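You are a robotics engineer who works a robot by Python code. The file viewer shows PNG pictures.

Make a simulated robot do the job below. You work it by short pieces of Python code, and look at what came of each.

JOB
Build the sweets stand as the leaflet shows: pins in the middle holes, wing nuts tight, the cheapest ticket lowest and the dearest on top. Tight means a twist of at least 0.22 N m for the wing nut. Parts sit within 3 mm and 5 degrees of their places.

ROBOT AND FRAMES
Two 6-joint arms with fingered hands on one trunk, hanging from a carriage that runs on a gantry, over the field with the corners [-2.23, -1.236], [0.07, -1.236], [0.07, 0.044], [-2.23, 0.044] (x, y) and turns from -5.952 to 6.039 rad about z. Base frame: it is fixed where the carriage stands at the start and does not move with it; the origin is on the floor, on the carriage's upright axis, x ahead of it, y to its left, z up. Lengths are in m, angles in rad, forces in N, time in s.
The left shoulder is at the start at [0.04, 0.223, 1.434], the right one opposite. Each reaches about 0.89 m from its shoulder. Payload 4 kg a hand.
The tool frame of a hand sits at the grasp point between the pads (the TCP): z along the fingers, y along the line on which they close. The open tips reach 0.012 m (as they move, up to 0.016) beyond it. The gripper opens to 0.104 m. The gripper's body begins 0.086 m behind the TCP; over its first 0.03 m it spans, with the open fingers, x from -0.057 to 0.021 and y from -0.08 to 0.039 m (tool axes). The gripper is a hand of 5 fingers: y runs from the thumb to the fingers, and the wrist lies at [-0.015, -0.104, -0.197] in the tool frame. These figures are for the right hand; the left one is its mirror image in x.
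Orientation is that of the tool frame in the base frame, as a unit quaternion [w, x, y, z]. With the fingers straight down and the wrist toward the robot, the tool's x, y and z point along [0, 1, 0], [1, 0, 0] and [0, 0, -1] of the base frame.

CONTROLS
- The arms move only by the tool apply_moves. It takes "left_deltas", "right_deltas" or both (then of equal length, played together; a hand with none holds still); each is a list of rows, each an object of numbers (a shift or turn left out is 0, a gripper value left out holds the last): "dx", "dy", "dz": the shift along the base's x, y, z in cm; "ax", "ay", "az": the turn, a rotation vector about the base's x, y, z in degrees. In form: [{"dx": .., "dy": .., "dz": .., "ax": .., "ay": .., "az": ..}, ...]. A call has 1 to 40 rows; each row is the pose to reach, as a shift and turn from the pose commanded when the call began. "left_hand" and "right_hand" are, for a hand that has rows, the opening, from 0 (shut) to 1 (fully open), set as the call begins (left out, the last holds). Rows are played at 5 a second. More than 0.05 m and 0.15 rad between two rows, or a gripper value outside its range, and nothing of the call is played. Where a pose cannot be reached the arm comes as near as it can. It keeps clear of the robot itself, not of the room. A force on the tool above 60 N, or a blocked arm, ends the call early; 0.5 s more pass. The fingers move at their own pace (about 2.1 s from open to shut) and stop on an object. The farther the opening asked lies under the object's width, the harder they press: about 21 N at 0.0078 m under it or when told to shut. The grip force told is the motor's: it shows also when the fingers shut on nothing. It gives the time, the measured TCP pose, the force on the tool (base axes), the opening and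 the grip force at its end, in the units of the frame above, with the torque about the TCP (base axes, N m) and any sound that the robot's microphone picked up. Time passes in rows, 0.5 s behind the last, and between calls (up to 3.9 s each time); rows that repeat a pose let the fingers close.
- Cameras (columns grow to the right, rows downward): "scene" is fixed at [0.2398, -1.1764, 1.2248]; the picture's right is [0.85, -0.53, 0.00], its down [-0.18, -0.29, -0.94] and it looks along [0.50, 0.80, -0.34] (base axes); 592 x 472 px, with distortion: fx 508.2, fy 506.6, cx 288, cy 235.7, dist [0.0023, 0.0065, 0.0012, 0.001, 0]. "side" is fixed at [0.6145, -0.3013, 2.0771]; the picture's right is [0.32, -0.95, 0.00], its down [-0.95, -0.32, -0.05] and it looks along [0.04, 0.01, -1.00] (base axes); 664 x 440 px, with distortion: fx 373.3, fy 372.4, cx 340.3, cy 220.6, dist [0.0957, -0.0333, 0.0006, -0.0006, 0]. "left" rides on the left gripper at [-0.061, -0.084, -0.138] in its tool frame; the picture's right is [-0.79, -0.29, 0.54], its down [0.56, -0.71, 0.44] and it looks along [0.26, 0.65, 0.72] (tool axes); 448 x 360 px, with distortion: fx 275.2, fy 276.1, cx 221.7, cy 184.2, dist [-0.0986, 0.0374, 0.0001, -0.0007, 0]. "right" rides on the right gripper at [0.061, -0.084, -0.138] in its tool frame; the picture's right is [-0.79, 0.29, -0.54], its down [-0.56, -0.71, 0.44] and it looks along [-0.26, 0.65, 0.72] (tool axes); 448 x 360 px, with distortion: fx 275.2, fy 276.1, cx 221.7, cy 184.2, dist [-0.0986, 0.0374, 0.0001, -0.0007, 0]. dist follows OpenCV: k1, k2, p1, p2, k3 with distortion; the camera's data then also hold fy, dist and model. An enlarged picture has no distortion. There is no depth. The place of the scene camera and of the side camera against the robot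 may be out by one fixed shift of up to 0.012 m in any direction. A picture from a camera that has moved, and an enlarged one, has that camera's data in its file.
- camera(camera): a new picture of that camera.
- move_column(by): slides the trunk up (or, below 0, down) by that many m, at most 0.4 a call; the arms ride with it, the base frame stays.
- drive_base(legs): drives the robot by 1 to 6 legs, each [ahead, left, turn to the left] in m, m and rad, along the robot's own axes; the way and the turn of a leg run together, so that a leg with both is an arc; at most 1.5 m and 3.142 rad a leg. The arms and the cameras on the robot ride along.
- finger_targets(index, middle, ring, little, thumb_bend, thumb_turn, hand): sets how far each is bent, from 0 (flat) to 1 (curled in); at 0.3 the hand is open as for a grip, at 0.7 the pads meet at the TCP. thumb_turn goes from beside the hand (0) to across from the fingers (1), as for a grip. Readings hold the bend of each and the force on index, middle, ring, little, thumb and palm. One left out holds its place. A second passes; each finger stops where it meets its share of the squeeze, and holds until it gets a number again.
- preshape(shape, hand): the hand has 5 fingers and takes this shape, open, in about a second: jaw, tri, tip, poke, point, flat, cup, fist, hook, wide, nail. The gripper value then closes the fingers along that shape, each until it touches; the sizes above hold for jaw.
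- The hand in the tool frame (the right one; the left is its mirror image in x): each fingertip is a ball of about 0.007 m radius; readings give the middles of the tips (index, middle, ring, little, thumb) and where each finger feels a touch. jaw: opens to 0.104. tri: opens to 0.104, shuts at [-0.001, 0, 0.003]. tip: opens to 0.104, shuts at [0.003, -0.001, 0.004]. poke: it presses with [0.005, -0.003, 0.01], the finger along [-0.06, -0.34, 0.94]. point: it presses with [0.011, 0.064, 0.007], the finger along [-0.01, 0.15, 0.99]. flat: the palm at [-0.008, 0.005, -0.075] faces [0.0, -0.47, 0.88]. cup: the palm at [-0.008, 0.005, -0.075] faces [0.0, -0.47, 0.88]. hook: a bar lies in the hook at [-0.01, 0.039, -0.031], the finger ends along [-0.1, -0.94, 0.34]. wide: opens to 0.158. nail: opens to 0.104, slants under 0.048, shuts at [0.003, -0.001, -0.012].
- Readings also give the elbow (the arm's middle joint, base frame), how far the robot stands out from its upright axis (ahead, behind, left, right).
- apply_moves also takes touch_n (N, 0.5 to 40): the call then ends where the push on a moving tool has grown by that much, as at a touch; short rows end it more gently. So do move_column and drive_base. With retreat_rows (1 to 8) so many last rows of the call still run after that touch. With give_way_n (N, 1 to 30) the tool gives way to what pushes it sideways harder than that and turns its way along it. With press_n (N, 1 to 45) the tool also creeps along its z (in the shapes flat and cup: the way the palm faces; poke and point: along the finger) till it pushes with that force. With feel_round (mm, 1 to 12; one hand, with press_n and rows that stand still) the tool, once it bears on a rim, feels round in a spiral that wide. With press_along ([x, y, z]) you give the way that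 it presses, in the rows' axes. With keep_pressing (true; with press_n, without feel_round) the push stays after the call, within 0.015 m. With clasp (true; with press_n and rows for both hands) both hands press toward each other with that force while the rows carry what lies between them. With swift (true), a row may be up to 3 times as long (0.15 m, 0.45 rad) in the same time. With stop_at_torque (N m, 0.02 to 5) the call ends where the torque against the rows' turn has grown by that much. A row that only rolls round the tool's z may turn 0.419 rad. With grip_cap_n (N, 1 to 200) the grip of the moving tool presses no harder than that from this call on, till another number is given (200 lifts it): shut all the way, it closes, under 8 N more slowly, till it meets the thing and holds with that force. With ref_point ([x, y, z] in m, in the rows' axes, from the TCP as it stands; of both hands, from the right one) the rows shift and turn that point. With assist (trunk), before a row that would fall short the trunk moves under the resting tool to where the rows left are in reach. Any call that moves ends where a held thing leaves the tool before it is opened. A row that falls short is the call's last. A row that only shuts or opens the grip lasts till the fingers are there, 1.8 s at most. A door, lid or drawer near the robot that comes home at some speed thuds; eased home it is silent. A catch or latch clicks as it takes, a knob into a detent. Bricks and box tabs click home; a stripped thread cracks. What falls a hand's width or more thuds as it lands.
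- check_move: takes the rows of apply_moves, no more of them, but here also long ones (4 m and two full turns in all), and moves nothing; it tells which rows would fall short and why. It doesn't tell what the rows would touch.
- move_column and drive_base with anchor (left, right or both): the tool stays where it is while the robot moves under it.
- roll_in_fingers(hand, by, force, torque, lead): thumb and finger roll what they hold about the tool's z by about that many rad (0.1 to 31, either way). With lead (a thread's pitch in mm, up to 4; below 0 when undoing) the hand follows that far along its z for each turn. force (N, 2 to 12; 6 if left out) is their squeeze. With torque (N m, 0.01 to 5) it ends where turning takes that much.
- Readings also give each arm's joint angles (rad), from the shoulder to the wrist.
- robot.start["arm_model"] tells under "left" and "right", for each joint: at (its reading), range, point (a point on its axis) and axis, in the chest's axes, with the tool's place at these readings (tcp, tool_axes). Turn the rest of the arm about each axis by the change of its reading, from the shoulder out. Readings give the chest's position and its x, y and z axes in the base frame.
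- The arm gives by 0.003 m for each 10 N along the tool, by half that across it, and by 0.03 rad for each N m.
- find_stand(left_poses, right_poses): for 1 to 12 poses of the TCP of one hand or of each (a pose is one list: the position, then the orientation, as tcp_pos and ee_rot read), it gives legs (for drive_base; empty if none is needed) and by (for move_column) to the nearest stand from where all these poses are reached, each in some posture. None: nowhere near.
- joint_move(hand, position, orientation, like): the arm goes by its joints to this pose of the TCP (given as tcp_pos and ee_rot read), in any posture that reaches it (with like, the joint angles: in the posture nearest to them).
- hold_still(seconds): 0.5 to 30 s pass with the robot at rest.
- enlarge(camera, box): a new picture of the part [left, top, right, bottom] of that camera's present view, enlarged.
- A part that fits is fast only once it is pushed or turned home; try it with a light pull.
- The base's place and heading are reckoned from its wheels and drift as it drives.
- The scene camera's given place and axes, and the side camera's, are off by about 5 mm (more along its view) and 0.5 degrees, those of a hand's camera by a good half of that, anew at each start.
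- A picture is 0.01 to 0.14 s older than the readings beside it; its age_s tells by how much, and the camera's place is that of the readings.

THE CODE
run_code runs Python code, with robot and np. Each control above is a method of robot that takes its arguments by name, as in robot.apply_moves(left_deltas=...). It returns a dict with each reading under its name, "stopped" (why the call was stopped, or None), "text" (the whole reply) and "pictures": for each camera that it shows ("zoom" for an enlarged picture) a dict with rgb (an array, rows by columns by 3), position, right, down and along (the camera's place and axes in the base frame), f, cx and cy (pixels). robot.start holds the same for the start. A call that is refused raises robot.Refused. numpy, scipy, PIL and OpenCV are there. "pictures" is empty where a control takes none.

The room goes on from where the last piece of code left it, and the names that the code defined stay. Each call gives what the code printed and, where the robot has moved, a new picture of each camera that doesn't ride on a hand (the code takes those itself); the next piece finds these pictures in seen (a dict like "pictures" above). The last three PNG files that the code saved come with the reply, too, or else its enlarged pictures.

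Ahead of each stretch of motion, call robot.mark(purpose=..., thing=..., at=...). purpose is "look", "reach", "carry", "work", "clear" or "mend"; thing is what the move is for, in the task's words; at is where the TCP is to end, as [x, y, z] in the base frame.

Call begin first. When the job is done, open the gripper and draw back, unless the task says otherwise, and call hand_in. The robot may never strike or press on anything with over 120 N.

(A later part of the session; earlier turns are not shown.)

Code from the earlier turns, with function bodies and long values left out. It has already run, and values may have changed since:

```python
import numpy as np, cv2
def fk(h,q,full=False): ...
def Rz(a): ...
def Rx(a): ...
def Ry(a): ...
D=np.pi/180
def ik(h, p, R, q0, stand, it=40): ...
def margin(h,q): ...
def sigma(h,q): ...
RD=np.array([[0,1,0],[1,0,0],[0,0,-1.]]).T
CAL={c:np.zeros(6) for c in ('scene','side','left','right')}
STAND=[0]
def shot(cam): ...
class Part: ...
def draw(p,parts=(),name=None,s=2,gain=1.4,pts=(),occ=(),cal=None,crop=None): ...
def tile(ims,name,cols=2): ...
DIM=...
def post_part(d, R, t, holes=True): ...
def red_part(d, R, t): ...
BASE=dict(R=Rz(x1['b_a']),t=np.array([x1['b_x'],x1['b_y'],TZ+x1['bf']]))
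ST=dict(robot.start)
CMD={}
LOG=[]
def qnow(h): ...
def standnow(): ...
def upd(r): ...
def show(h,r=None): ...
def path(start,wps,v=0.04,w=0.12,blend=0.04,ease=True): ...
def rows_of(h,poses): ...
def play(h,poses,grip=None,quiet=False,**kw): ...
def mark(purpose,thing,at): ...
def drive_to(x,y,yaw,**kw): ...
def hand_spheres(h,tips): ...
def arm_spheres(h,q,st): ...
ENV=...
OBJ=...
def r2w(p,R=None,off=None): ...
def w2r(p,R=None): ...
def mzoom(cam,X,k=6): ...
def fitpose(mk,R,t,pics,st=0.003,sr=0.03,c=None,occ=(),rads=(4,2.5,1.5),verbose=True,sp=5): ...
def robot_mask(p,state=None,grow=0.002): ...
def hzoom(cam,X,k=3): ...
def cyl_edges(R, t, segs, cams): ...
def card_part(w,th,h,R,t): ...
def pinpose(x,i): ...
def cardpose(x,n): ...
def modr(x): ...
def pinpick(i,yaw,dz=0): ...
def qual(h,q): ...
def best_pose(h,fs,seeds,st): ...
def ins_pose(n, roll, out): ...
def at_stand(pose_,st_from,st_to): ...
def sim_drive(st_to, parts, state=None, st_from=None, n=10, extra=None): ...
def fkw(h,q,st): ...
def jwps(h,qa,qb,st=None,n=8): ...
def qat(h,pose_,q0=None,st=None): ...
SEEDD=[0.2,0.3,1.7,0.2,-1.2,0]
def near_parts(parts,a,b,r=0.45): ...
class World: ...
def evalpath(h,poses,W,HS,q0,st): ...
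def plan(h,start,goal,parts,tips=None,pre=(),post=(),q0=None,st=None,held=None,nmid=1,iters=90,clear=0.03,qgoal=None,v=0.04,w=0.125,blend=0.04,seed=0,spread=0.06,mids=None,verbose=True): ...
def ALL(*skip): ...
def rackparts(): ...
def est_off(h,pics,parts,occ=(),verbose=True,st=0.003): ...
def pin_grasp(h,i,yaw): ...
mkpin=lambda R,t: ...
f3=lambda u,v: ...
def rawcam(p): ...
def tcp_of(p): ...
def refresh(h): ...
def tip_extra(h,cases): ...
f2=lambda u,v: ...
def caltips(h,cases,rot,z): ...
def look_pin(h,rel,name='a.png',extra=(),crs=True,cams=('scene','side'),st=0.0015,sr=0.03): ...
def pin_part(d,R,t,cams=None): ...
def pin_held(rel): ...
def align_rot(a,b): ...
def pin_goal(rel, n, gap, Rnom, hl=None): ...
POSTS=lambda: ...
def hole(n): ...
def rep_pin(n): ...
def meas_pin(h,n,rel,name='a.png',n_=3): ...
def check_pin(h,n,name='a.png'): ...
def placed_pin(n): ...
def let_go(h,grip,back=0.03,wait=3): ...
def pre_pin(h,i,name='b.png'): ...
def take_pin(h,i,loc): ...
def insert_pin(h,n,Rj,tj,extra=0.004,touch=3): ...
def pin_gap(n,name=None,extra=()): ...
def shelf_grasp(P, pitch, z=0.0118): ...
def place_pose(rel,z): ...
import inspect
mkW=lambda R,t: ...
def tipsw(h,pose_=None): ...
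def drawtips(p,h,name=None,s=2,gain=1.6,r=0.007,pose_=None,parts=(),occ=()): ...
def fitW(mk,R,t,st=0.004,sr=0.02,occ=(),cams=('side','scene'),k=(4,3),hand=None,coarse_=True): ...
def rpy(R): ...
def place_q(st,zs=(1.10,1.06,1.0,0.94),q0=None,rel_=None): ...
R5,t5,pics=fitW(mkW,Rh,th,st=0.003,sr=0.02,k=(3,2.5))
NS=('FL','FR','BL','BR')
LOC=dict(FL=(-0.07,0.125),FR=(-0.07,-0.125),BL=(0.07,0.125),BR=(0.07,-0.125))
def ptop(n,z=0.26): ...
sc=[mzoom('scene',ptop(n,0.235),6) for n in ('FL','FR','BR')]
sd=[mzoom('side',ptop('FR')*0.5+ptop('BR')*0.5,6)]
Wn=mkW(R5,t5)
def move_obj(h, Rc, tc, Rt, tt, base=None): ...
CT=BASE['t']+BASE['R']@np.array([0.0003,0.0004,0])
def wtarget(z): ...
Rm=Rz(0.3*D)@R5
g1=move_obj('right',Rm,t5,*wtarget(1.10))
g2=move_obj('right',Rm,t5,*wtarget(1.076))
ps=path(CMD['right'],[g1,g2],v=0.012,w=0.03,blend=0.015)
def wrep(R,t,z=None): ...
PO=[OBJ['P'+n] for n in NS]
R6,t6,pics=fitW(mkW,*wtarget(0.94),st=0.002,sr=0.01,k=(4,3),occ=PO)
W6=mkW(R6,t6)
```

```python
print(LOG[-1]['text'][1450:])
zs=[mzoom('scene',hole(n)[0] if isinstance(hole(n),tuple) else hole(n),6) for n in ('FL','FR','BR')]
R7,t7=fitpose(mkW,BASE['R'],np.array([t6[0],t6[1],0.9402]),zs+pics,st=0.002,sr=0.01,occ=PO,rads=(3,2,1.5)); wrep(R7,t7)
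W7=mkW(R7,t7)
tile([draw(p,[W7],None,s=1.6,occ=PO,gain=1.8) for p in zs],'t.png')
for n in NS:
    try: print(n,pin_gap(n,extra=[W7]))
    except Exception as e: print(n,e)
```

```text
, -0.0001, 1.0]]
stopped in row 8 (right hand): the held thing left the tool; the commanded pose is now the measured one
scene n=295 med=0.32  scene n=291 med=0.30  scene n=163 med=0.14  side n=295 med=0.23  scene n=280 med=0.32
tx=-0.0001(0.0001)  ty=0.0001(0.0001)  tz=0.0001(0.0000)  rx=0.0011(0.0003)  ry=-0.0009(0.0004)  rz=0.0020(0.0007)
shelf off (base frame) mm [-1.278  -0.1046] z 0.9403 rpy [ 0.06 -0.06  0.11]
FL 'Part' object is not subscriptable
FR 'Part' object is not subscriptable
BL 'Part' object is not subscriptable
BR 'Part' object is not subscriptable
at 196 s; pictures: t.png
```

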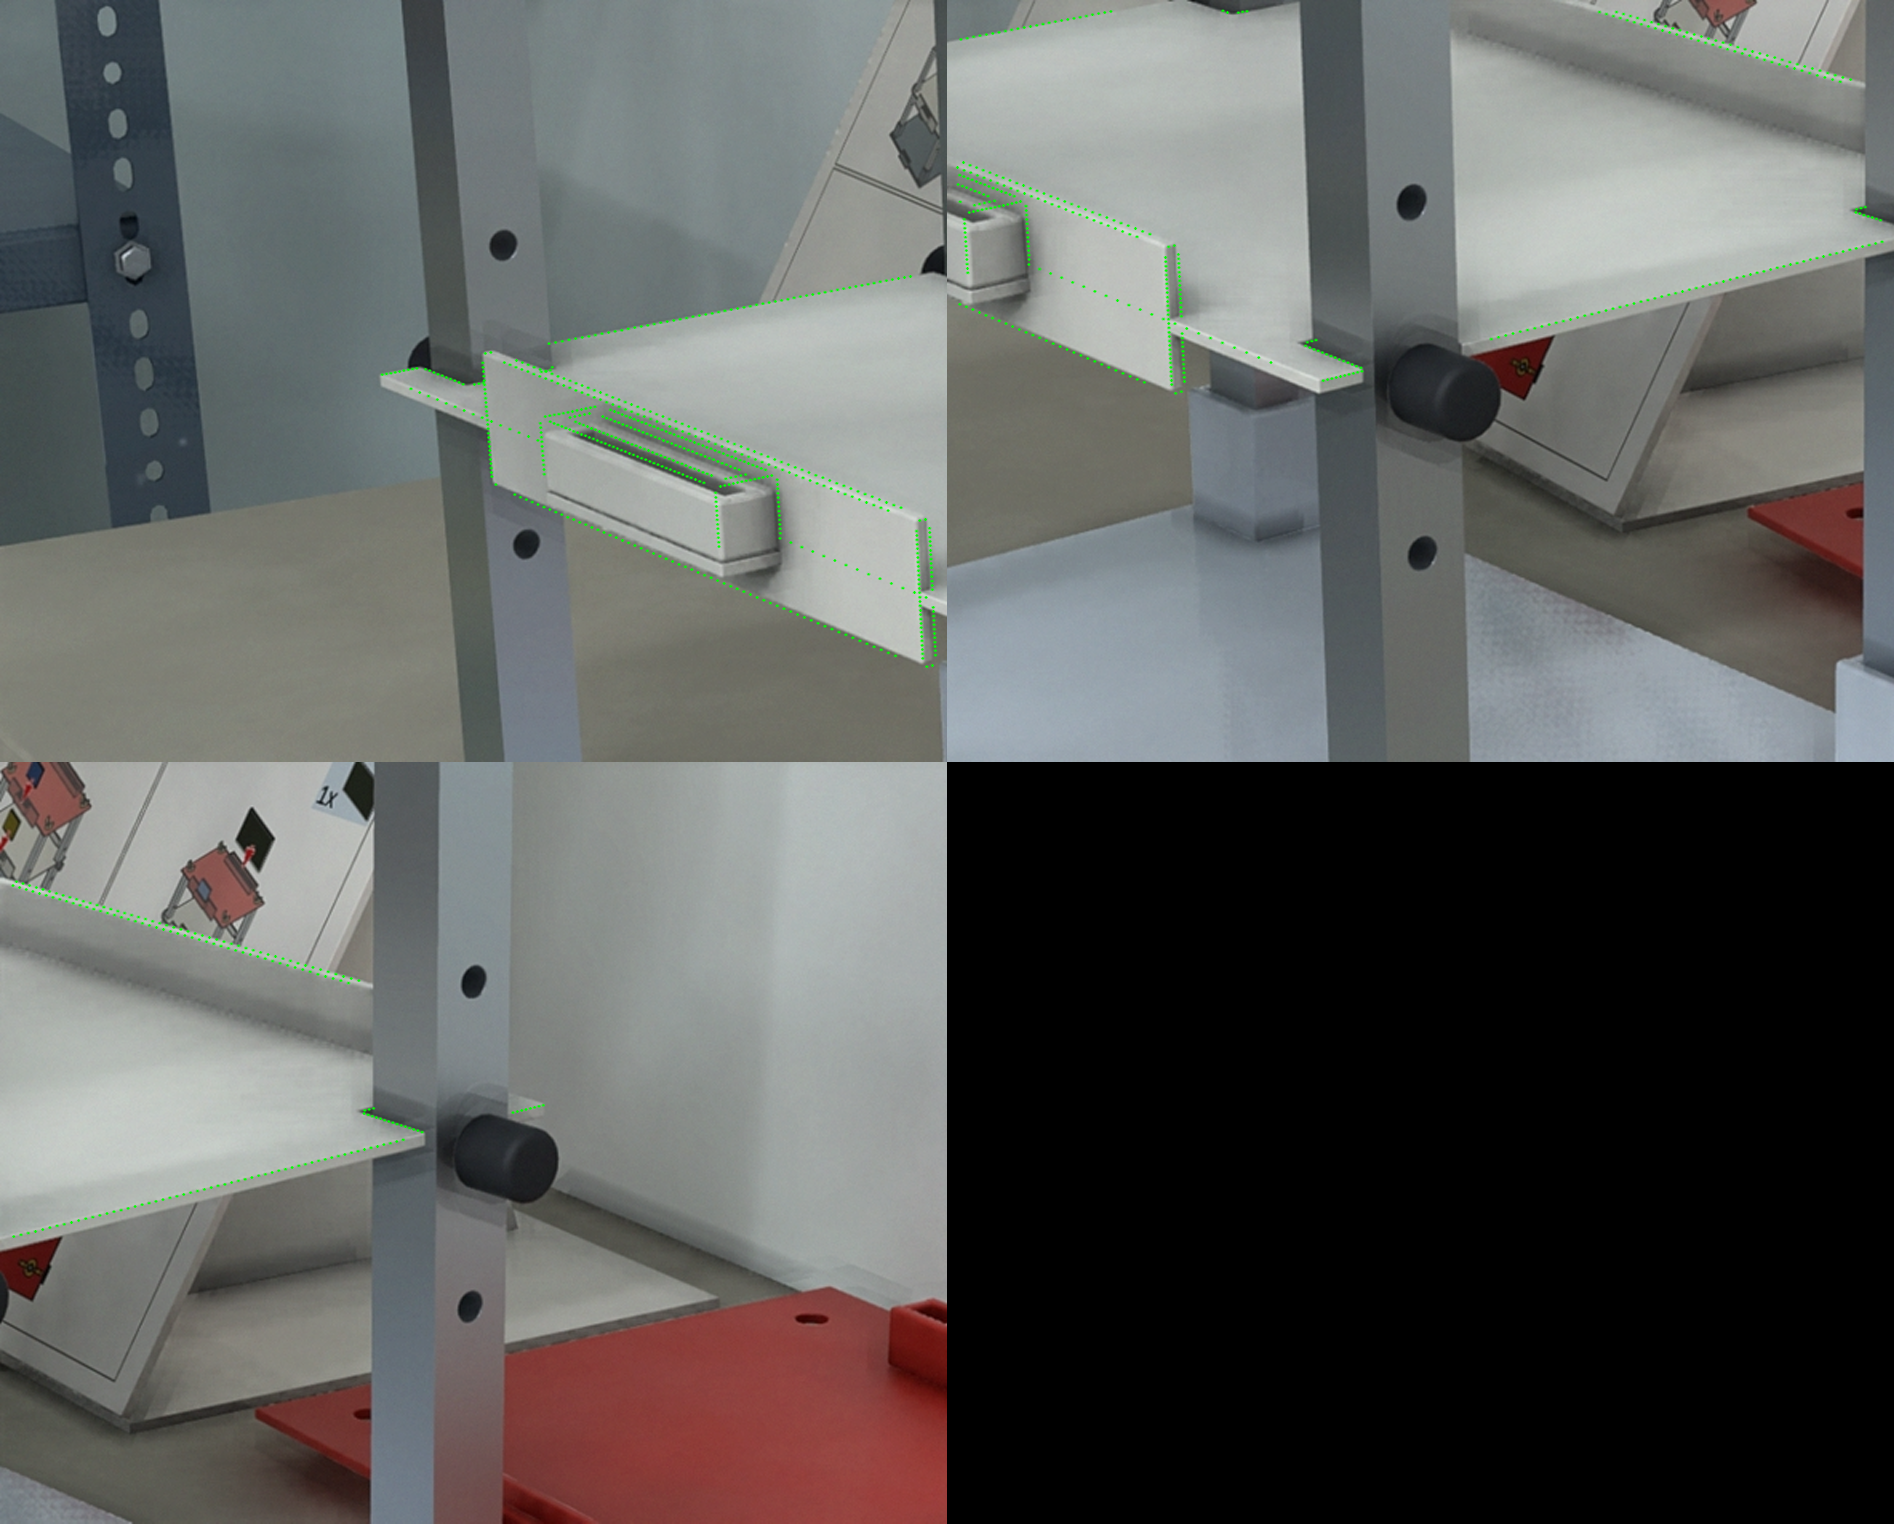

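```python
OBJ['white']=W7
for n in NS:
    try: print(n,pin_gap(n,name='pg%s.png'%n))
    except Exception as e: print(n,e)
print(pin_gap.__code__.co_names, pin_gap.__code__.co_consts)
```

```text
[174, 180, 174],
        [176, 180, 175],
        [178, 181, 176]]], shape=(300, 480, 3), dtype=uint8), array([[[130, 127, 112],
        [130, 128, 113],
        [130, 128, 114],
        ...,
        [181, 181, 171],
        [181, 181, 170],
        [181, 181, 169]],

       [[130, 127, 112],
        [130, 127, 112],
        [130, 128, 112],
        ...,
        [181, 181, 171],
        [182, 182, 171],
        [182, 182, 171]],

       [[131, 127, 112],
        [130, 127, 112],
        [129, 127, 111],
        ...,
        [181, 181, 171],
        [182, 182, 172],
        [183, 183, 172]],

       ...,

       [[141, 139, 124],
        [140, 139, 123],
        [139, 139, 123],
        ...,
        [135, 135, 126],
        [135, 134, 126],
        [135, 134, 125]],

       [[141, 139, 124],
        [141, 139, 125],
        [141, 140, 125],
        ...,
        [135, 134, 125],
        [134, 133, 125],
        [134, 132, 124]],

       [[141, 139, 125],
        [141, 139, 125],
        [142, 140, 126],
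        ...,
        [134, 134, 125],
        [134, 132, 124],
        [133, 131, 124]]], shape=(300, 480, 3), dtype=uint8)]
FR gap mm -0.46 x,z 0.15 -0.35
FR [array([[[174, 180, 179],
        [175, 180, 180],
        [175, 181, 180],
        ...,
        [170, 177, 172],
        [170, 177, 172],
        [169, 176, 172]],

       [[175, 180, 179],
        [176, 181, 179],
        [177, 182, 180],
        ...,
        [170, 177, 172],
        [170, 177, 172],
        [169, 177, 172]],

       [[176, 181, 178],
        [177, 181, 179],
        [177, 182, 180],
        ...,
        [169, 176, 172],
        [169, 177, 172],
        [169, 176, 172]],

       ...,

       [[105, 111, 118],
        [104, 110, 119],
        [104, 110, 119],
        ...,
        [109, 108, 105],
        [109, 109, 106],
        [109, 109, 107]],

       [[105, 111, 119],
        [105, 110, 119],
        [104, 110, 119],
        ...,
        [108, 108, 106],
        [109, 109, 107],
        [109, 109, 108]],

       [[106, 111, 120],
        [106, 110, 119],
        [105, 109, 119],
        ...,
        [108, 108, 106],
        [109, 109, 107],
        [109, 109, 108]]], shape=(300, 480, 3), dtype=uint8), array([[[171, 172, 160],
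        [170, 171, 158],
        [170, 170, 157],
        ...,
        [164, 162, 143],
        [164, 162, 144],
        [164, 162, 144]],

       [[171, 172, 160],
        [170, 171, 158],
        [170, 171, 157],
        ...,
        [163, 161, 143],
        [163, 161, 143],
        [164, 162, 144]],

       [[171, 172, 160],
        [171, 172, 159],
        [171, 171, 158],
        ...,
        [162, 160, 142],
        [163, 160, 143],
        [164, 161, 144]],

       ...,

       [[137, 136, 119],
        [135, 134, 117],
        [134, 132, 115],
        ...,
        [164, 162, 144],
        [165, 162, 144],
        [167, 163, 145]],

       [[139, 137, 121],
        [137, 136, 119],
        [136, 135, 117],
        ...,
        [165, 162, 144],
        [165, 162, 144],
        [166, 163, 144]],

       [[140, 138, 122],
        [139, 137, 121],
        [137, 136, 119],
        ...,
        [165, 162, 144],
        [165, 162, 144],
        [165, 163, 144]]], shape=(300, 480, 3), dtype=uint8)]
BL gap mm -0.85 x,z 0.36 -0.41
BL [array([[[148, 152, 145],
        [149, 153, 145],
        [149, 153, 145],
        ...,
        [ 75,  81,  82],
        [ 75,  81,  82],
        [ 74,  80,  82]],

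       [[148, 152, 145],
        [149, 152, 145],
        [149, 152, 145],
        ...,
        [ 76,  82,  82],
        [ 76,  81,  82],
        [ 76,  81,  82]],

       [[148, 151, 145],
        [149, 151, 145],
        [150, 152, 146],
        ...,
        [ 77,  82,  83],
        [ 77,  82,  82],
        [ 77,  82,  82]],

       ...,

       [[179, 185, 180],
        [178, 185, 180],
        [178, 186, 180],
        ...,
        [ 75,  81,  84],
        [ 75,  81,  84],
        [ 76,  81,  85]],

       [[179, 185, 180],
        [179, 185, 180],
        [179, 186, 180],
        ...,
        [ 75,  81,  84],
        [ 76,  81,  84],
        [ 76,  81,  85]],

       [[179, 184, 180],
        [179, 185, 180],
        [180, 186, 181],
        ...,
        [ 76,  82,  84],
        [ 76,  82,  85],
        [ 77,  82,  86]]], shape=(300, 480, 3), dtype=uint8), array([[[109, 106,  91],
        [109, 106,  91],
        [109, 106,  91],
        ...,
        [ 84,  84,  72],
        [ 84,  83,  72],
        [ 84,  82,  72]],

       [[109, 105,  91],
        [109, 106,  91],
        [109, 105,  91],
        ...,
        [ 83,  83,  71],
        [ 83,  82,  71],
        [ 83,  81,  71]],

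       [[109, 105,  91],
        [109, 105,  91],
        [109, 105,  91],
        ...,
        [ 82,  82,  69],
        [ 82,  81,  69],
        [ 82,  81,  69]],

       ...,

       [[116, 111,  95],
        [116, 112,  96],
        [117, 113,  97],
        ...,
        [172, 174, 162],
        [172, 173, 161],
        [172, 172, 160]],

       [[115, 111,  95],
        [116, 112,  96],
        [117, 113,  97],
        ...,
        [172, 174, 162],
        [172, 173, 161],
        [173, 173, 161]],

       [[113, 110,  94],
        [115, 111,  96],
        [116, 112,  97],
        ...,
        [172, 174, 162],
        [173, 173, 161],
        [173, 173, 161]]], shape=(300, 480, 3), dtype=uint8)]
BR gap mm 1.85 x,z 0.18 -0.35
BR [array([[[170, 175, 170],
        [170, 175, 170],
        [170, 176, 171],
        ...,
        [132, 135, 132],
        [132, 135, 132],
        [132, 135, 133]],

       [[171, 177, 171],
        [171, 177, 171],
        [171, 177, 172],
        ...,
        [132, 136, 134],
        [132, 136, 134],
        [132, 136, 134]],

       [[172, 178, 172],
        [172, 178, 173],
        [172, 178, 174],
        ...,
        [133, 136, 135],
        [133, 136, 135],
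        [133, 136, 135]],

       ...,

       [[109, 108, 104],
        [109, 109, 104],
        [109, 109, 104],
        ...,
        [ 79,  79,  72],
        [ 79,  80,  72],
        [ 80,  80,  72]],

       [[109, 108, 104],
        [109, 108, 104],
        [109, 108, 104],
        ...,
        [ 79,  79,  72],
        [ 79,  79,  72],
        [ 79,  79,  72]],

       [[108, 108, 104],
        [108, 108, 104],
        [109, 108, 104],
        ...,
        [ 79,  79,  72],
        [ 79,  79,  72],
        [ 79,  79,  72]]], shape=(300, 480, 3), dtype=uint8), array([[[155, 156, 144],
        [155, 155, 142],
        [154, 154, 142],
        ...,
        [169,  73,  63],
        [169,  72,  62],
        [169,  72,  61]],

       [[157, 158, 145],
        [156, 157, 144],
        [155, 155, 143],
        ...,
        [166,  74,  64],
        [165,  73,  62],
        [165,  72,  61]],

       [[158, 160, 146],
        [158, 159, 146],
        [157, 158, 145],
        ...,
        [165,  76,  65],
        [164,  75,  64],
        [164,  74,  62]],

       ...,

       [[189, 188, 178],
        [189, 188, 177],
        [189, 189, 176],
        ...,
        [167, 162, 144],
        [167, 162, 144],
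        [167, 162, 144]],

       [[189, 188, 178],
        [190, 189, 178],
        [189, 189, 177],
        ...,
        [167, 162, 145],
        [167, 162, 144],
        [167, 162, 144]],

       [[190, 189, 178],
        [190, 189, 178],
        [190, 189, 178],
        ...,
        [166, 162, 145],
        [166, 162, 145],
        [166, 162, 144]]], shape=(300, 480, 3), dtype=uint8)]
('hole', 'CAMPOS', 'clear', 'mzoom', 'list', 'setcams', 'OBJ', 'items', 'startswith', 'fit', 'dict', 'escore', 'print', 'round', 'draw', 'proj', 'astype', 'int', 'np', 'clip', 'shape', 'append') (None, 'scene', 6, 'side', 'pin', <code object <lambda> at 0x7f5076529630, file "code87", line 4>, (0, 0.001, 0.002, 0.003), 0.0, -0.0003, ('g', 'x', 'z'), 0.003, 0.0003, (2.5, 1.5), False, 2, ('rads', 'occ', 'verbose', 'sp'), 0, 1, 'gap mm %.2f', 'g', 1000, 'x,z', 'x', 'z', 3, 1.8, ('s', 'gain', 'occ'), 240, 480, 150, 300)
at 196 s; pictures: 524_zoom.png, 525_zoom.png, 526_zoom.png
```

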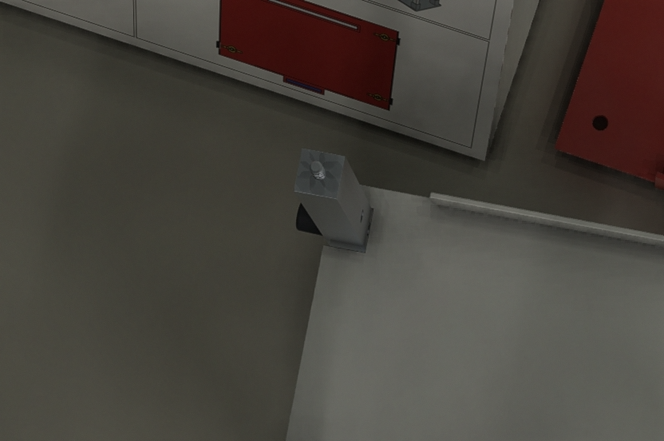

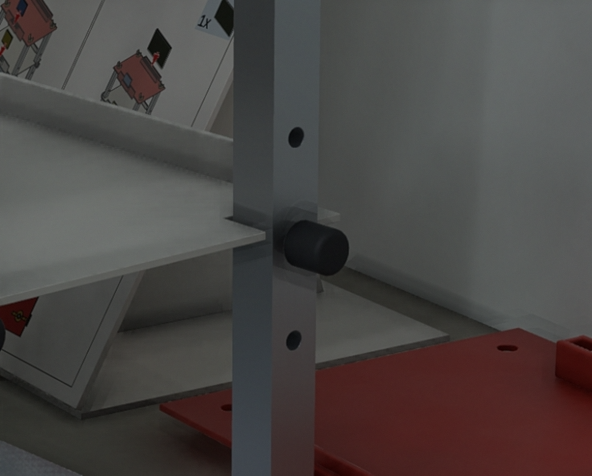

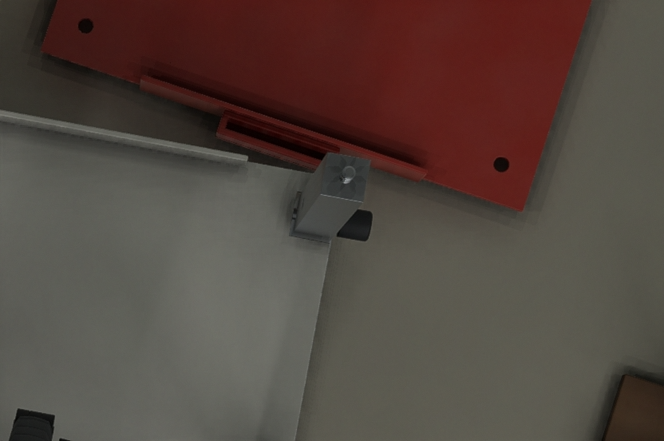

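```python
RED=OBJ['red']; print(RED.t,rpy(RED.R))
mkR=lambda R,t: red_part(DIM,R,t)
for k,P in {**ENV,'rack':OBJ['rack'],'sign':OBJ['sign']}.items():
    E=P.E.reshape(-1,3); print(k,E.min(0).round(3),E.max(0).round(3), [ (np.round(lo,3),np.round(hi,3)) for lo,hi in P.B] if k=='rack' else '')
print(OBJ['rack'].t,rpy(OBJ['rack'].R))
pp_,RR_,axs,pts=fk('right',qnow('right'),True); print(pts.round(3),axs.round(2))
def back_grasp(P,phi,z=0.009,y=0.0):
    c=P.t+P.R@np.array([0.077,y,z]); return c,P.R@Ry(phi)@RD
def ends_grasp(P,pitch,roll=0):
    c=P.t+P.R@np.array([-0.1005,0,0.011]); R=P.R@Rz(np.pi/2)@Rx(roll)@Ry(-pitch)@RD
    return c-R@np.array([0.006,0,0]),R
RED2=mkR(np.eye(3),np.array([0.915,-0.57,RED.t[2]]))
def qq(h,ps_,st,seeds):
    best=None
    for s in seeds:
        q=np.array(s,float); Q=[]; ok=True
        for p,R in ps_:
            q,e=ik(h,p,R,q,st,50); Q.append(q)
            if e>1e-3: ok=False; break
        if ok:
            v=min(min(sigma(h,q),margin(h,q)/5) for q in Q)
            if best is None or v>best[0]: best=(round(v,3),np.array(Q).round(2))
    return best
seeds=[SEEDD,[0.5,0.8,1.0,0.8,-1.2,1.2],[0.5,0.8,1.0,0.3,-1.2,0.8]]
res=[]
for yaw in (0.478,0.8,1.1,1.4):
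  for y in (-0.9,-0.75,-0.6,-0.45):
    for z in (1.2,1.2954,1.4):
        st=(0.07,y,yaw,z)
        g=back_grasp(RED2,8*D); gl=(g[0]+[-0.05,0,0.30],Ry(8*D)@g[1])
        a=qq('right',[g,gl],st,seeds); b=qq('right',[ends_grasp(RED,20*D),ends_grasp(RED2,20*D)],st,seeds)
        if a or b: print(st,a and a[0],b and b[0], a and a[1][0], b and b[1][0])
```

```text
[ 0.9598 -0.3354  0.812 ] [ 0.    0.   -0.22]
table [ 0.575 -0.87   0.77 ] [1.075 0.27  0.8  ] 
wall [ 1.075 -2.     0.   ] [1.2 1.  2.5] 
upper [ 0.8  -1.5   1.55] [ 1.075 -0.1    1.8  ] 
goods [-0.3   0.61  0.  ] [0.79 1.   2.  ] 
leaflet [ 0.85  -0.155  0.798] [1.002 0.272 1.067] 
table2 [ 0.75 -2.    0.7 ] [ 1.075 -0.94   0.95 ] 
rack [ 0.594 -0.816  0.8  ] [ 0.8   -0.566  0.806] [(array([ 0.594, -0.816,  0.8  ]), array([ 0.8  , -0.566,  0.806])), (array([ 0.66 , -0.806,  0.8  ]), array([ 0.688, -0.576,  0.835])), (array([ 0.722, -0.802,  0.8  ]), array([ 0.737, -0.58 ,  0.82 ])), (array([ 0.775, -0.776,  0.8  ]), array([ 0.79 , -0.605,  0.825]))]
sign [ 0.779 -0.77   0.806] [ 0.785 -0.61   0.897] 
[0. 0. 0.] [0. 0. 0.]
[[ 0.04  -0.152  0.   ]
 [ 0.04  -0.223  0.   ]
 [ 0.203 -0.347 -0.278]
 [ 0.291 -0.343 -0.224]
 [ 0.423 -0.371 -0.051]
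 [ 0.467 -0.386 -0.081]] [[ 0.   -1.    0.  ]
 [-0.91  0.   -0.42]
 [-0.15 -0.93  0.33]
 [ 0.67  0.15  0.73]
 [-0.13 -0.94  0.31]
 [ 0.8  -0.28 -0.53]]
(0.07, -0.45, 0.8, 1.2) None 0.012 None [ 0.95  0.62  0.5   1.33 -1.33 -1.44]
(0.07, -0.6, 1.1, 1.2) 0.02 None [ 0.78  0.86  0.5   0.36 -1.04  0.43] None
(0.07, -0.45, 1.1, 1.2) 0.008 None [ 0.29  1.15  0.69  0.89 -0.97  0.38] None
(0.07, -0.75, 1.4, 1.2) 0.0 None [ 0.79  1.    0.29  0.38 -0.96  0.55] None
at 196 s; pictures: none, as the robot has not moved
```

```python
def scan(h,ps_,yaws,ys,zs,seeds,top=8,x=0.07):
    res=[]
    for yaw in yaws:
        for y in ys:
            for z in zs:
                st=(x,y,yaw,z); a=qq(h,ps_,st,seeds)
                if a: res.append((a[0],st,a[1]))
    res.sort(key=lambda r:-r[0])
    for r in res[:top]: print(r[0],r[1],r[2][0],r[2][-1])
    if not res: print('none')
    return res
for phi in (0,8):
    print('back',phi); g=back_grasp(RED2,phi*D)
    scan('right',[g],(0.6,0.9,1.2,1.5),(-0.8,-0.7,-0.6,-0.5,-0.4),(1.0,1.1,1.2,1.3),seeds[:2])
for pitch,roll in ((20,0),(10,0),(20,-15),(30,0)):
    print('ends',pitch,roll)
    scan('right',[ends_grasp(RED,pitch*D,roll*D),ends_grasp(RED2,pitch*D,roll*D)],(0.6,0.9,1.2,1.5),(-0.8,-0.7,-0.6,-0.5,-0.4),(1.0,1.1,1.2,1.3),[[0.9,0.6,0.6,1.3,-1.3,-1.4]],top=5)
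```

```text
back 0
0.053 (0.07, -0.5, 0.9, 1.1) [ 0.72  0.86  0.94  0.37 -1.22  0.43] [ 0.72  0.86  0.94  0.37 -1.22  0.43]
0.052 (0.07, -0.6, 0.9, 1.0) [ 1.12  0.66  0.79  0.05 -1.38  0.38] [ 1.12  0.66  0.79  0.05 -1.38  0.38]
0.051 (0.07, -0.6, 0.9, 1.1) [ 0.94  0.65  0.75  0.1  -1.2   0.46] [ 0.94  0.65  0.75  0.1  -1.2   0.46]
0.051 (0.07, -0.5, 0.9, 1.0) [ 0.92  0.88  0.97  0.31 -1.42  0.35] [ 0.92  0.88  0.97  0.31 -1.42  0.35]
0.047 (0.07, -0.7, 1.2, 1.1) [ 0.6   0.96  0.95  0.34 -1.27  0.72] [ 0.6   0.96  0.95  0.34 -1.27  0.72]
0.044 (0.07, -0.7, 1.2, 1.0) [ 0.82  0.99  0.99  0.29 -1.46  0.61] [ 0.82  0.99  0.99  0.29 -1.46  0.61]
0.042 (0.07, -0.5, 0.9, 1.2) [ 0.7   0.77  0.7   0.32 -0.96  0.41] [ 0.7   0.77  0.7   0.32 -0.96  0.41]
0.041 (0.07, -0.7, 1.2, 1.2) [ 0.6   0.85  0.71  0.26 -1.01  0.72] [ 0.6   0.85  0.71  0.26 -1.01  0.72]
back 8
0.03 (0.07, -0.5, 0.9, 1.0) [ 1.22  0.81  0.61  0.16 -1.42  0.2 ] [ 1.22  0.81  0.61  0.16 -1.42  0.2 ]
0.029 (0.07, -0.7, 1.2, 1.0) [ 1.13  0.91  0.65  0.15 -1.46  0.44] [ 1.13  0.91  0.65  0.15 -1.46  0.44]
0.029 (0.07, -0.7, 1.2, 1.1) [ 0.9   0.9   0.65  0.27 -1.29  0.53] [ 0.9   0.9   0.65  0.27 -1.29  0.53]
0.028 (0.07, -0.5, 0.9, 1.1) [ 1.01  0.8   0.59  0.27 -1.25  0.26] [ 1.01  0.8   0.59  0.27 -1.25  0.26]
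0.028 (0.07, -0.6, 1.2, 1.2) [ 0.43  1.04  0.73  0.64 -1.06  0.58] [ 0.43  1.04  0.73  0.64 -1.06  0.58]
0.025 (0.07, -0.6, 1.2, 1.1) [ 0.32  1.23  0.98  0.8  -1.25  0.68] [ 0.32  1.23  0.98  0.8  -1.25  0.68]
0.021 (0.07, -0.4, 0.9, 1.0) [ 1.18  0.98  0.58  0.3  -1.4   0.07] [ 1.18  0.98  0.58  0.3  -1.4   0.07]
0.02 (0.07, -0.4, 0.9, 1.1) [ 0.93  0.97  0.58  0.46 -1.22  0.13] [ 0.93  0.97  0.58  0.46 -1.22  0.13]
ends 20 0
0.037 (0.07, -0.4, 0.6, 1.0) [ 1.2   0.49  0.76  1.15 -1.63 -1.1 ] [ 0.83  1.01  1.04  1.71 -1.75 -1.12]
0.034 (0.07, -0.6, 0.9, 1.1) [ 1.03  0.54  0.72  1.15 -1.31 -1.09] [ 0.09  1.32  1.37  2.15 -1.02 -1.1 ]
0.029 (0.07, -0.5, 0.9, 1.2) [ 0.81  0.68  0.69  1.4  -1.27 -1.31] [-0.03  1.25  1.04  2.33 -1.14 -1.52]
0.025 (0.07, -0.4, 0.9, 1.2) [ 0.58  0.88  0.83  1.65 -1.3  -1.33] [-0.02  1.28  0.71  2.41 -1.39 -1.74]
0.018 (0.07, -0.6, 0.9, 1.0) [ 1.12  0.56  0.88  1.1  -1.45 -0.9 ] [ 0.09  1.54  1.43  2.32 -1.02 -1.02]
ends 10 0
0.034 (0.07, -0.5, 0.9, 1.2) [ 0.85  0.63  0.72  1.15 -1.32 -1.19] [-0.07  1.29  1.19  2.13 -1.07 -1.32]
0.033 (0.07, -0.6, 0.9, 1.0) [ 1.26  0.49  0.7   0.86 -1.53 -0.93] [ 0.34  1.35  1.49  1.87 -1.28 -0.74]
0.03 (0.07, -0.4, 0.6, 1.0) [ 1.3   0.42  0.67  0.92 -1.68 -1.11] [ 0.88  0.95  1.11  1.5  -1.83 -1.05]
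0.027 (0.07, -0.4, 0.9, 1.2) [ 0.6   0.84  0.92  1.41 -1.35 -1.18] [-0.23  1.39  0.93  2.43 -1.2  -1.63]
0.021 (0.07, -0.6, 0.9, 1.1) [ 1.17  0.48  0.56  0.9  -1.36 -1.08] [ 0.2   1.24  1.44  1.82 -1.16 -0.88]
ends 20 -15
0.065 (0.07, -0.5, 0.6, 1.0) [ 1.11  0.31  0.98  0.96 -1.44 -1.13] [ 0.63  0.96  1.46  1.64 -1.41 -1.05]
0.053 (0.07, -0.5, 0.6, 1.1) [ 1.01  0.3   0.86  1.01 -1.3  -1.3 ] [ 0.49  0.89  1.38  1.64 -1.3  -1.23]
0.053 (0.07, -0.4, 0.6, 1.1) [ 0.86  0.5   1.06  1.2  -1.38 -1.27] [ 0.4   1.1   1.23  1.91 -1.32 -1.44]
0.049 (0.07, -0.6, 0.9, 1.2) [ 0.79  0.5   0.84  1.16 -1.04 -1.32] [-0.09  1.2   1.42  2.09 -0.73 -1.41]
0.047 (0.07, -0.4, 0.6, 1.0) [ 0.98  0.52  1.16  1.17 -1.52 -1.1 ] [ 0.52  1.19  1.32  1.93 -1.4  -1.26]
ends 30 0
0.038 (0.07, -0.4, 0.6, 1.0) [ 1.14  0.55  0.78  1.37 -1.56 -1.14] [ 0.81  1.04  0.94  1.89 -1.7  -1.21]
0.036 (0.07, -0.6, 0.9, 1.1) [ 0.95  0.6   0.75  1.39 -1.23 -1.18] [ 0.04  1.32  1.27  2.43 -1.   -1.34]
0.01 (0.07, -0.6, 0.9, 1.0) [ 1.01  0.63  0.96  1.33 -1.33 -0.93] [-0.11  1.64  1.31  2.81 -0.95 -1.38]
0.007 (0.07, -0.5, 0.9, 1.2) [ 0.88  0.7   0.46  1.6  -1.27 -1.55] [ 0.06  1.18  0.85  2.44 -1.28 -1.68]
0.0 (0.07, -0.5, 0.6, 1.0) [ 1.38  0.36  0.37  1.19 -1.41 -1.29] [ 0.78  0.9   1.16  1.79 -1.56 -1.04]
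at 196 s; pictures: none, as the robot has not moved
```

```python
def tips_tip(hw): return [[0.008,hw,0.0035],[-0.009,-0.007,-0.052],[-0.0257,-0.007,-0.055],[-0.0415,-0.01,-0.0625],[0.0,-hw-0.001,0.0027]]
def tips_tri(hw): return [[0.008,hw,0.0035],[-0.0103,hw,0.004],[-0.0257,-0.007,-0.055],[-0.0415,-0.01,-0.0625],[0.0,-hw-0.001,0.0027]]
def ends_grasp(P,pitch,roll=0):
    c=P.t+P.R@np.array([-0.1008,0,0.009]); R=P.R@Rz(np.pi/2)@Rx(roll)@Ry(-pitch)@RD
    return c-R@np.array([0.004,0,0.003]),R
WN=World(ALL('red')); 
def evalpose(h,pz,st,q0,HS,W=WN):
    q,e=ik(h,*pz,q0,st,40)
    if e>1e-3: return -1-e,None,q
    S=HS.copy(); S[:,:3]=S[:,:3]@pz[1].T+pz[0]; S=S[S[:,4]!=5]
    return min(sigma(h,q),margin(h,q)/5),W.dist(np.vstack([S,arm_spheres(h,q,st)])),q
HSe=hand_spheres('right',tips_tip(0.047)); HSb=hand_spheres('right',tips_tri(0.028))
def score(x,verbose=False):
    y,yaw,z,pitch,r0,r1,cx,cy=x; st=(0.07,y,yaw,z); P2=mkR(np.eye(3),np.array([cx,cy,RED.t[2]])); out=[]
    q=np.array([0.9,0.6,0.8,1.2,-1.3,-1.3])
    for s in (0,0.25,0.5,1):
        Pm=mkR(np.eye(3),RED.t+np.array([(cx-RED.t[0])*(s==1),(cy-RED.t[1])*s,0]))
        a=evalpose('right',ends_grasp(Pm,pitch,r0*(1-s)+r1*s),st,q,HSe); q=a[2]; out.append(a)
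    g=back_grasp(P2,4*D); out.append(evalpose('right',g,st,[0.9,0.7,0.8,0.2,-1.2,0.4],HSb))
    if verbose:
        for a in out: print(round(a[0],3),a[1],a[2].round(2))
    return min(a[0] if a[1] is None else min(a[0],a[1][0]*3.5+0.005) for a in out)
lo=np.array([-0.8,0.5,1.0,0,-25*D,-25*D,0.908,-0.64]); hi=np.array([-0.35,1.4,1.3,25*D,10*D,10*D,0.925,-0.555])
rs=np.random.RandomState(0); x=np.array([-0.58,0.9,1.15,15*D,-10*D,0,0.91,-0.56]); b=score(x)
import time; t0=time.time()
for it in range(700):
    x2=np.clip(x+rs.randn(8)*(hi-lo)*0.12*(rs.rand(8)<0.5)*max(0.15,1-it/600),lo,hi); s=score(x2)
    if s>b: x,b=x2,s
print(b,x,x[3:6]/D,time.time()-t0); score(x,True); xbest=x
```

```text
0.04643772141089417 [-0.5657  0.8582  1.072   0.1712 -0.0667  0.1745  0.908  -0.5775] [ 9.8113 -3.8226 10.    ] 19.189863681793213
0.054 (0.016444606764502726, 'pinBR', 'palm') [ 1.03  0.5   0.9   0.92 -1.46 -0.97]
0.056 (0.01872553514945769, 'table', 'thumb') [ 0.95  0.62  0.99  1.08 -1.54 -0.93]
0.053 (0.018476955101418176, 'table', 'thumb') [ 0.88  0.75  1.01  1.23 -1.59 -0.92]
0.047 (0.01454485353766417, 'rack', 'thumb') [ 0.4   1.18  1.29  1.83 -1.46 -0.83]
0.046 (0.016077406018040814, 'table', 'finger') [ 1.02  0.66  0.74  0.14 -1.3   0.36]
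at 196 s; pictures: none, as the robot has not moved
```

```python
C_=(0.068,-0.566,0.858,1.075); S0=standnow()
EG=ends_grasp(RED,10*D,-4*D); print(EG)
qE=qat('right',EG,[1.03,0.5,0.9,0.92,-1.46,-0.97],C_)
for dz,dxy in ((0.09,(0.01,-0.01)),(0.10,(0.015,-0.03)),(0.11,(0.02,-0.05))):
    pre=(EG[0]+[dxy[0],dxy[1],dz],EG[1]); qP=qat('right',pre,qE,C_); print(dz,qP.round(2),sigma('right',qP))
    tp=tips_tip(0.047)
    sim_drive(C_[:3]+(S0[3],),ALL(),{'right':(qP,tp)},n=20)
    sim_drive(C_,ALL(),{'right':(qP,tp)},st_from=C_[:3]+(S0[3],),n=20)
    print(fkw('right',qP,S0)[0])
# placing stands for the back grip
def red_place(z,phi=12*D):
    P=mkR(BASE['R'],np.array([CT[0],CT[1],z])); return back_grasp(P,phi)
for st in [(-0.05,-0.2,0.858,1.385),(-0.1,-0.25,0.858,1.385),(0.0,-0.25,0.858,1.385),(0.05,-0.3,0.858,1.385),(0.0,-0.2,0.6,1.385),(0.0,-0.1,0.4,1.385)]:
    a=qq('right',[red_place(1.13),red_place(1.067)],st,seeds); print(st,a)
```

```text
(array([ 0.8627, -0.3355,  0.8242]), array([[-0.9976, -0.0083,  0.0694],
       [ 0.0039,  0.9848,  0.1734],
       [-0.0698,  0.1732, -0.9824]]))
0.09 [ 1.21  0.51  0.85  0.88 -1.58 -0.93] 0.04758401367869817
drive left (0.2564, 'goods', 'finger') ends [ 0.1196 -0.0647  0.9513]
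drive right (0.0387, 'PBR', 'tip') ends [ 0.8727 -0.3455  1.135 ]
drive left (0.4134, 'table', 'finger') ends [ 0.1196 -0.0647  0.7305]
drive right (0.027, 'PBR', 'palm') ends [ 0.8727 -0.3455  0.9142]
[ 0.7454 -0.2515  1.135 ]
0.1 [ 1.21  0.55  0.86  0.91 -1.61 -0.93] 0.04756880533848751
drive left (0.2564, 'goods', 'finger') ends [ 0.1196 -0.0647  0.9513]
drive right (0.0459, 'PBR', 'tip') ends [ 0.8777 -0.3655  1.145 ]
drive left (0.4134, 'table', 'finger') ends [ 0.1196 -0.0647  0.7305]
drive right (0.0335, 'PBR', 'palm') ends [ 0.8777 -0.3655  0.9242]
[ 0.7426 -0.2719  1.145 ]
0.11 [ 1.22  0.59  0.87  0.93 -1.64 -0.94] 0.046634210230618395
drive left (0.2564, 'goods', 'finger') ends [ 0.1196 -0.0647  0.9513]
drive right (0.0568, 'PBR', 'tip') ends [ 0.8827 -0.3855  1.155 ]
drive left (0.4134, 'table', 'finger') ends [ 0.1196 -0.0647  0.7305]
drive right (0.0366, 'PBR', 'finger') ends [ 0.8827 -0.3855  0.9342]
[ 0.7398 -0.2923  1.155 ]
(-0.05, -0.2, 0.858, 1.385) (np.float64(0.063), array([[ 0.75,  0.81,  1.17,  0.46, -1.62,  0.37],
       [ 0.65,  0.78,  1.13,  0.46, -1.48,  0.38]]))
(-0.1, -0.25, 0.858, 1.385) (np.float64(0.008), array([[ 1.22,  0.62,  0.5 ,  0.13, -1.34,  0.18],
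       [ 1.21,  0.6 ,  0.31,  0.13, -1.15,  0.17]]))
(0.0, -0.25, 0.858, 1.385) (np.float64(0.053), array([[ 0.65,  0.74,  1.43,  0.43, -1.74,  0.52],
       [ 0.54,  0.71,  1.39,  0.42, -1.6 ,  0.54]]))
(0.05, -0.3, 0.858, 1.385) (np.float64(0.028), array([[ 0.62,  0.61,  1.59,  0.32, -1.87,  0.6 ],
       [ 0.51,  0.59,  1.55,  0.3 , -1.72,  0.62]]))
(0.0, -0.2, 0.6, 1.385) (np.float64(0.066), array([[ 0.93,  0.38,  1.15,  0.13, -1.68,  0.25],
       [ 0.84,  0.37,  1.11,  0.14, -1.54,  0.27]]))
(0.0, -0.1, 0.4, 1.385) (np.float64(0.07), array([[ 1.05,  0.28,  0.94,  0.11, -1.57,  0.08],
       [ 0.98,  0.27,  0.89,  0.12, -1.44,  0.09]]))
at 196 s; pictures: none, as the robot has not moved
```

```python
pre=(EG[0]+[0.015,-0.03,0.10],EG[1]); qP=qat('right',pre,qE,C_); goal=fkw('right',qP,S0)
ps,qe=plan('right',CMD['right'],goal,ALL(),tips=tips_tip(0.059),nmid=1,iters=40,qgoal=qP,w=0.14)
print(robot.check_move(right_deltas=rows_of('right',ps))['text'][:400])
mark('reach','red top',EG[0])
r=upd(robot.preshape(shape='tip',hand='right')); print(ST['right_fingertips'])
r=play('right',ps,grip=0.78); print(ST['right_fingertips'])
sim_drive(C_[:3]+(S0[3],),ALL(),n=20); sim_drive(C_,ALL(),st_from=C_[:3]+(S0[3],),n=20)
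```

```text
plan cost 0.42 rows 10 qual 0.048 dq 0.20 tight 5 (0.06884767837014712, 'PFR', 'tip') min 0.0658 q [ 1.21  0.55  0.87  0.91 -1.61 -0.93] mid [array([ 0.679, -0.263,  1.116])]
every row is in reach
right fingertips at the last pose, as now bent (base frame): [[0.738, -0.267, 1.14], [0.753, -0.273, 1.141], [0.756, -0.296, 1.198], [0.769, -0.306, 1.206], [0.739, -0.28, 1.139]]
[[0.011, 0.0556, 0.0044], [-0.0096, -0.004, -0.0457], [-0.026, -0.0069, -0.0557], [-0.0411, -0.0089, -0.0621], [-0.0007, -0.0553, 0.0028]]
t=199.8 right p [ 0.7418 -0.2729  1.1441] err mm [-0.8 -1.  -0.9] deg [0.02 0.08 0.07] F [0.3, 0.0, 0.2] T [-0.03, 0.03, -0.01] w 0.0833 g 0.0 ff [0.0, 0.0, 0.0, 0.0, 0.0, 0.1] q [ 1.21  0.55  0.86  0.91 -1.61 -0.94] chest z 1.2958 stopped None
    {"right joints allow a turn about the tool's z of": [2.618, -0.175]}
[[0.01, 0.0455, 0.005], [-0.0105, -0.0029, -0.0474], [-0.0264, -0.0069, -0.0547], [-0.0411, -0.0089, -0.0621], [-0.0004, -0.0483, 0.0037]]
drive left (0.2563, 'goods', 'finger') ends [ 0.1195 -0.0646  0.9514]
drive right (0.0444, 'PBR', 'tip') ends [ 0.8779 -0.3662  1.1446]
drive left (0.4136, 'table', 'finger') ends [ 0.1195 -0.0646  0.7306]
drive right (0.0338, 'PBR', 'finger') ends [ 0.8779 -0.3662  0.9238]
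at 200 s; pictures: scene, side
```

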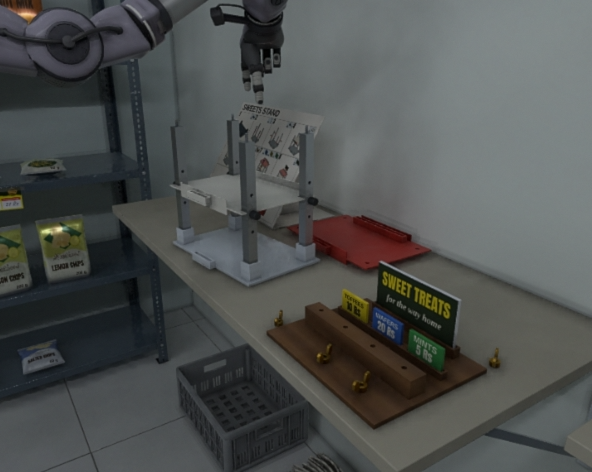

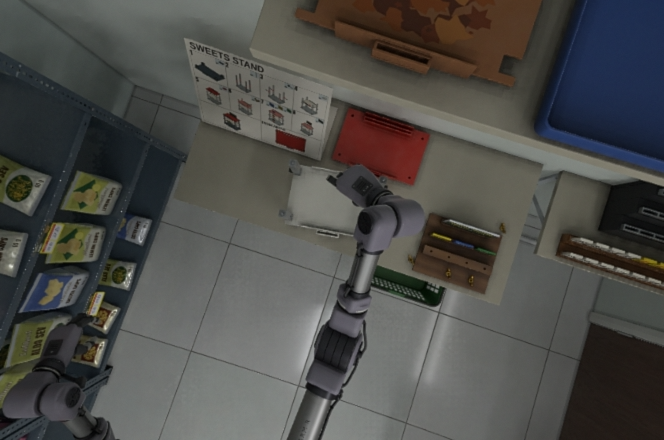

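```python
r=drive_to(*C_[:3]); CAL['off%d'%STAND[0]]=np.array([0.003,-0.004,0.002]); show('right')
hp=robot_mask(shot('right')); z1=hzoom('right',RED.t+[-0.09,0,0],2)
parts=[OBJ['red'],OBJ['white']]+[OBJ['P'+n] for n in NS]+[OBJ['base']]
c=est_off('right',[hp,z1],parts)
draw(hp,parts,'h.png',s=3,cal=c)
Cn=standnow()[:3]+(C_[3],)
def ALLr(*skip):
    out={}
    for k,P in ALL(*skip).items():
        t,R=w2r(P.t,P.R); Q=Part(np.zeros((1,2,3)),P.B,R,t); Q.E=np.array([w2r(x) for x in P.E.reshape(-1,3)]).reshape(-1,2,3); out[k]=Q
    return out
sim_drive(Cn,ALLr(),n=20)
```

```text
stand [ 0.0687 -0.5732  0.842   1.295 ] [0.0691, -0.5674, 0.842] None
t=202.8 right p [ 0.8822 -0.3859  1.1441] err mm [0. 0. 0.] deg [0. 0. 0.] F [0.3, 0.0, -0.3] T [0.04, 0.05, 0.04] w 0.0833 g 0.1 ff [0.0, 0.1, 0.0, 0.1, 0.0, 0.1] q [ 1.21  0.56  0.86  0.91 -1.61 -0.93] chest z 1.295 stopped None
right n=545 med=0.35  right n=715 med=0.41
off8_x=0.0031(0.0005)  off8_y=-0.0068(0.0006)  off8_a=0.0009(0.0013)  right0=-0.0017(0.0004)  right1=-0.0002(0.0004)  right2=-0.0028(0.0004)  right3=-0.0001(0.0011)  right4=0.0031(0.0009)  right5=-0.0029(0.0009)
off8 [ 0.003 -0.004  0.002] -> [ 0.0031 -0.0068  0.0009]
drive left (0.4016, 'table', 'finger') ends [ 0.1283 -0.0728  0.7305]
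drive right (0.0403, 'PBR', 'finger') ends [ 0.8818 -0.3871  0.9243]
at 203 s; pictures: scene, side, h.png
```

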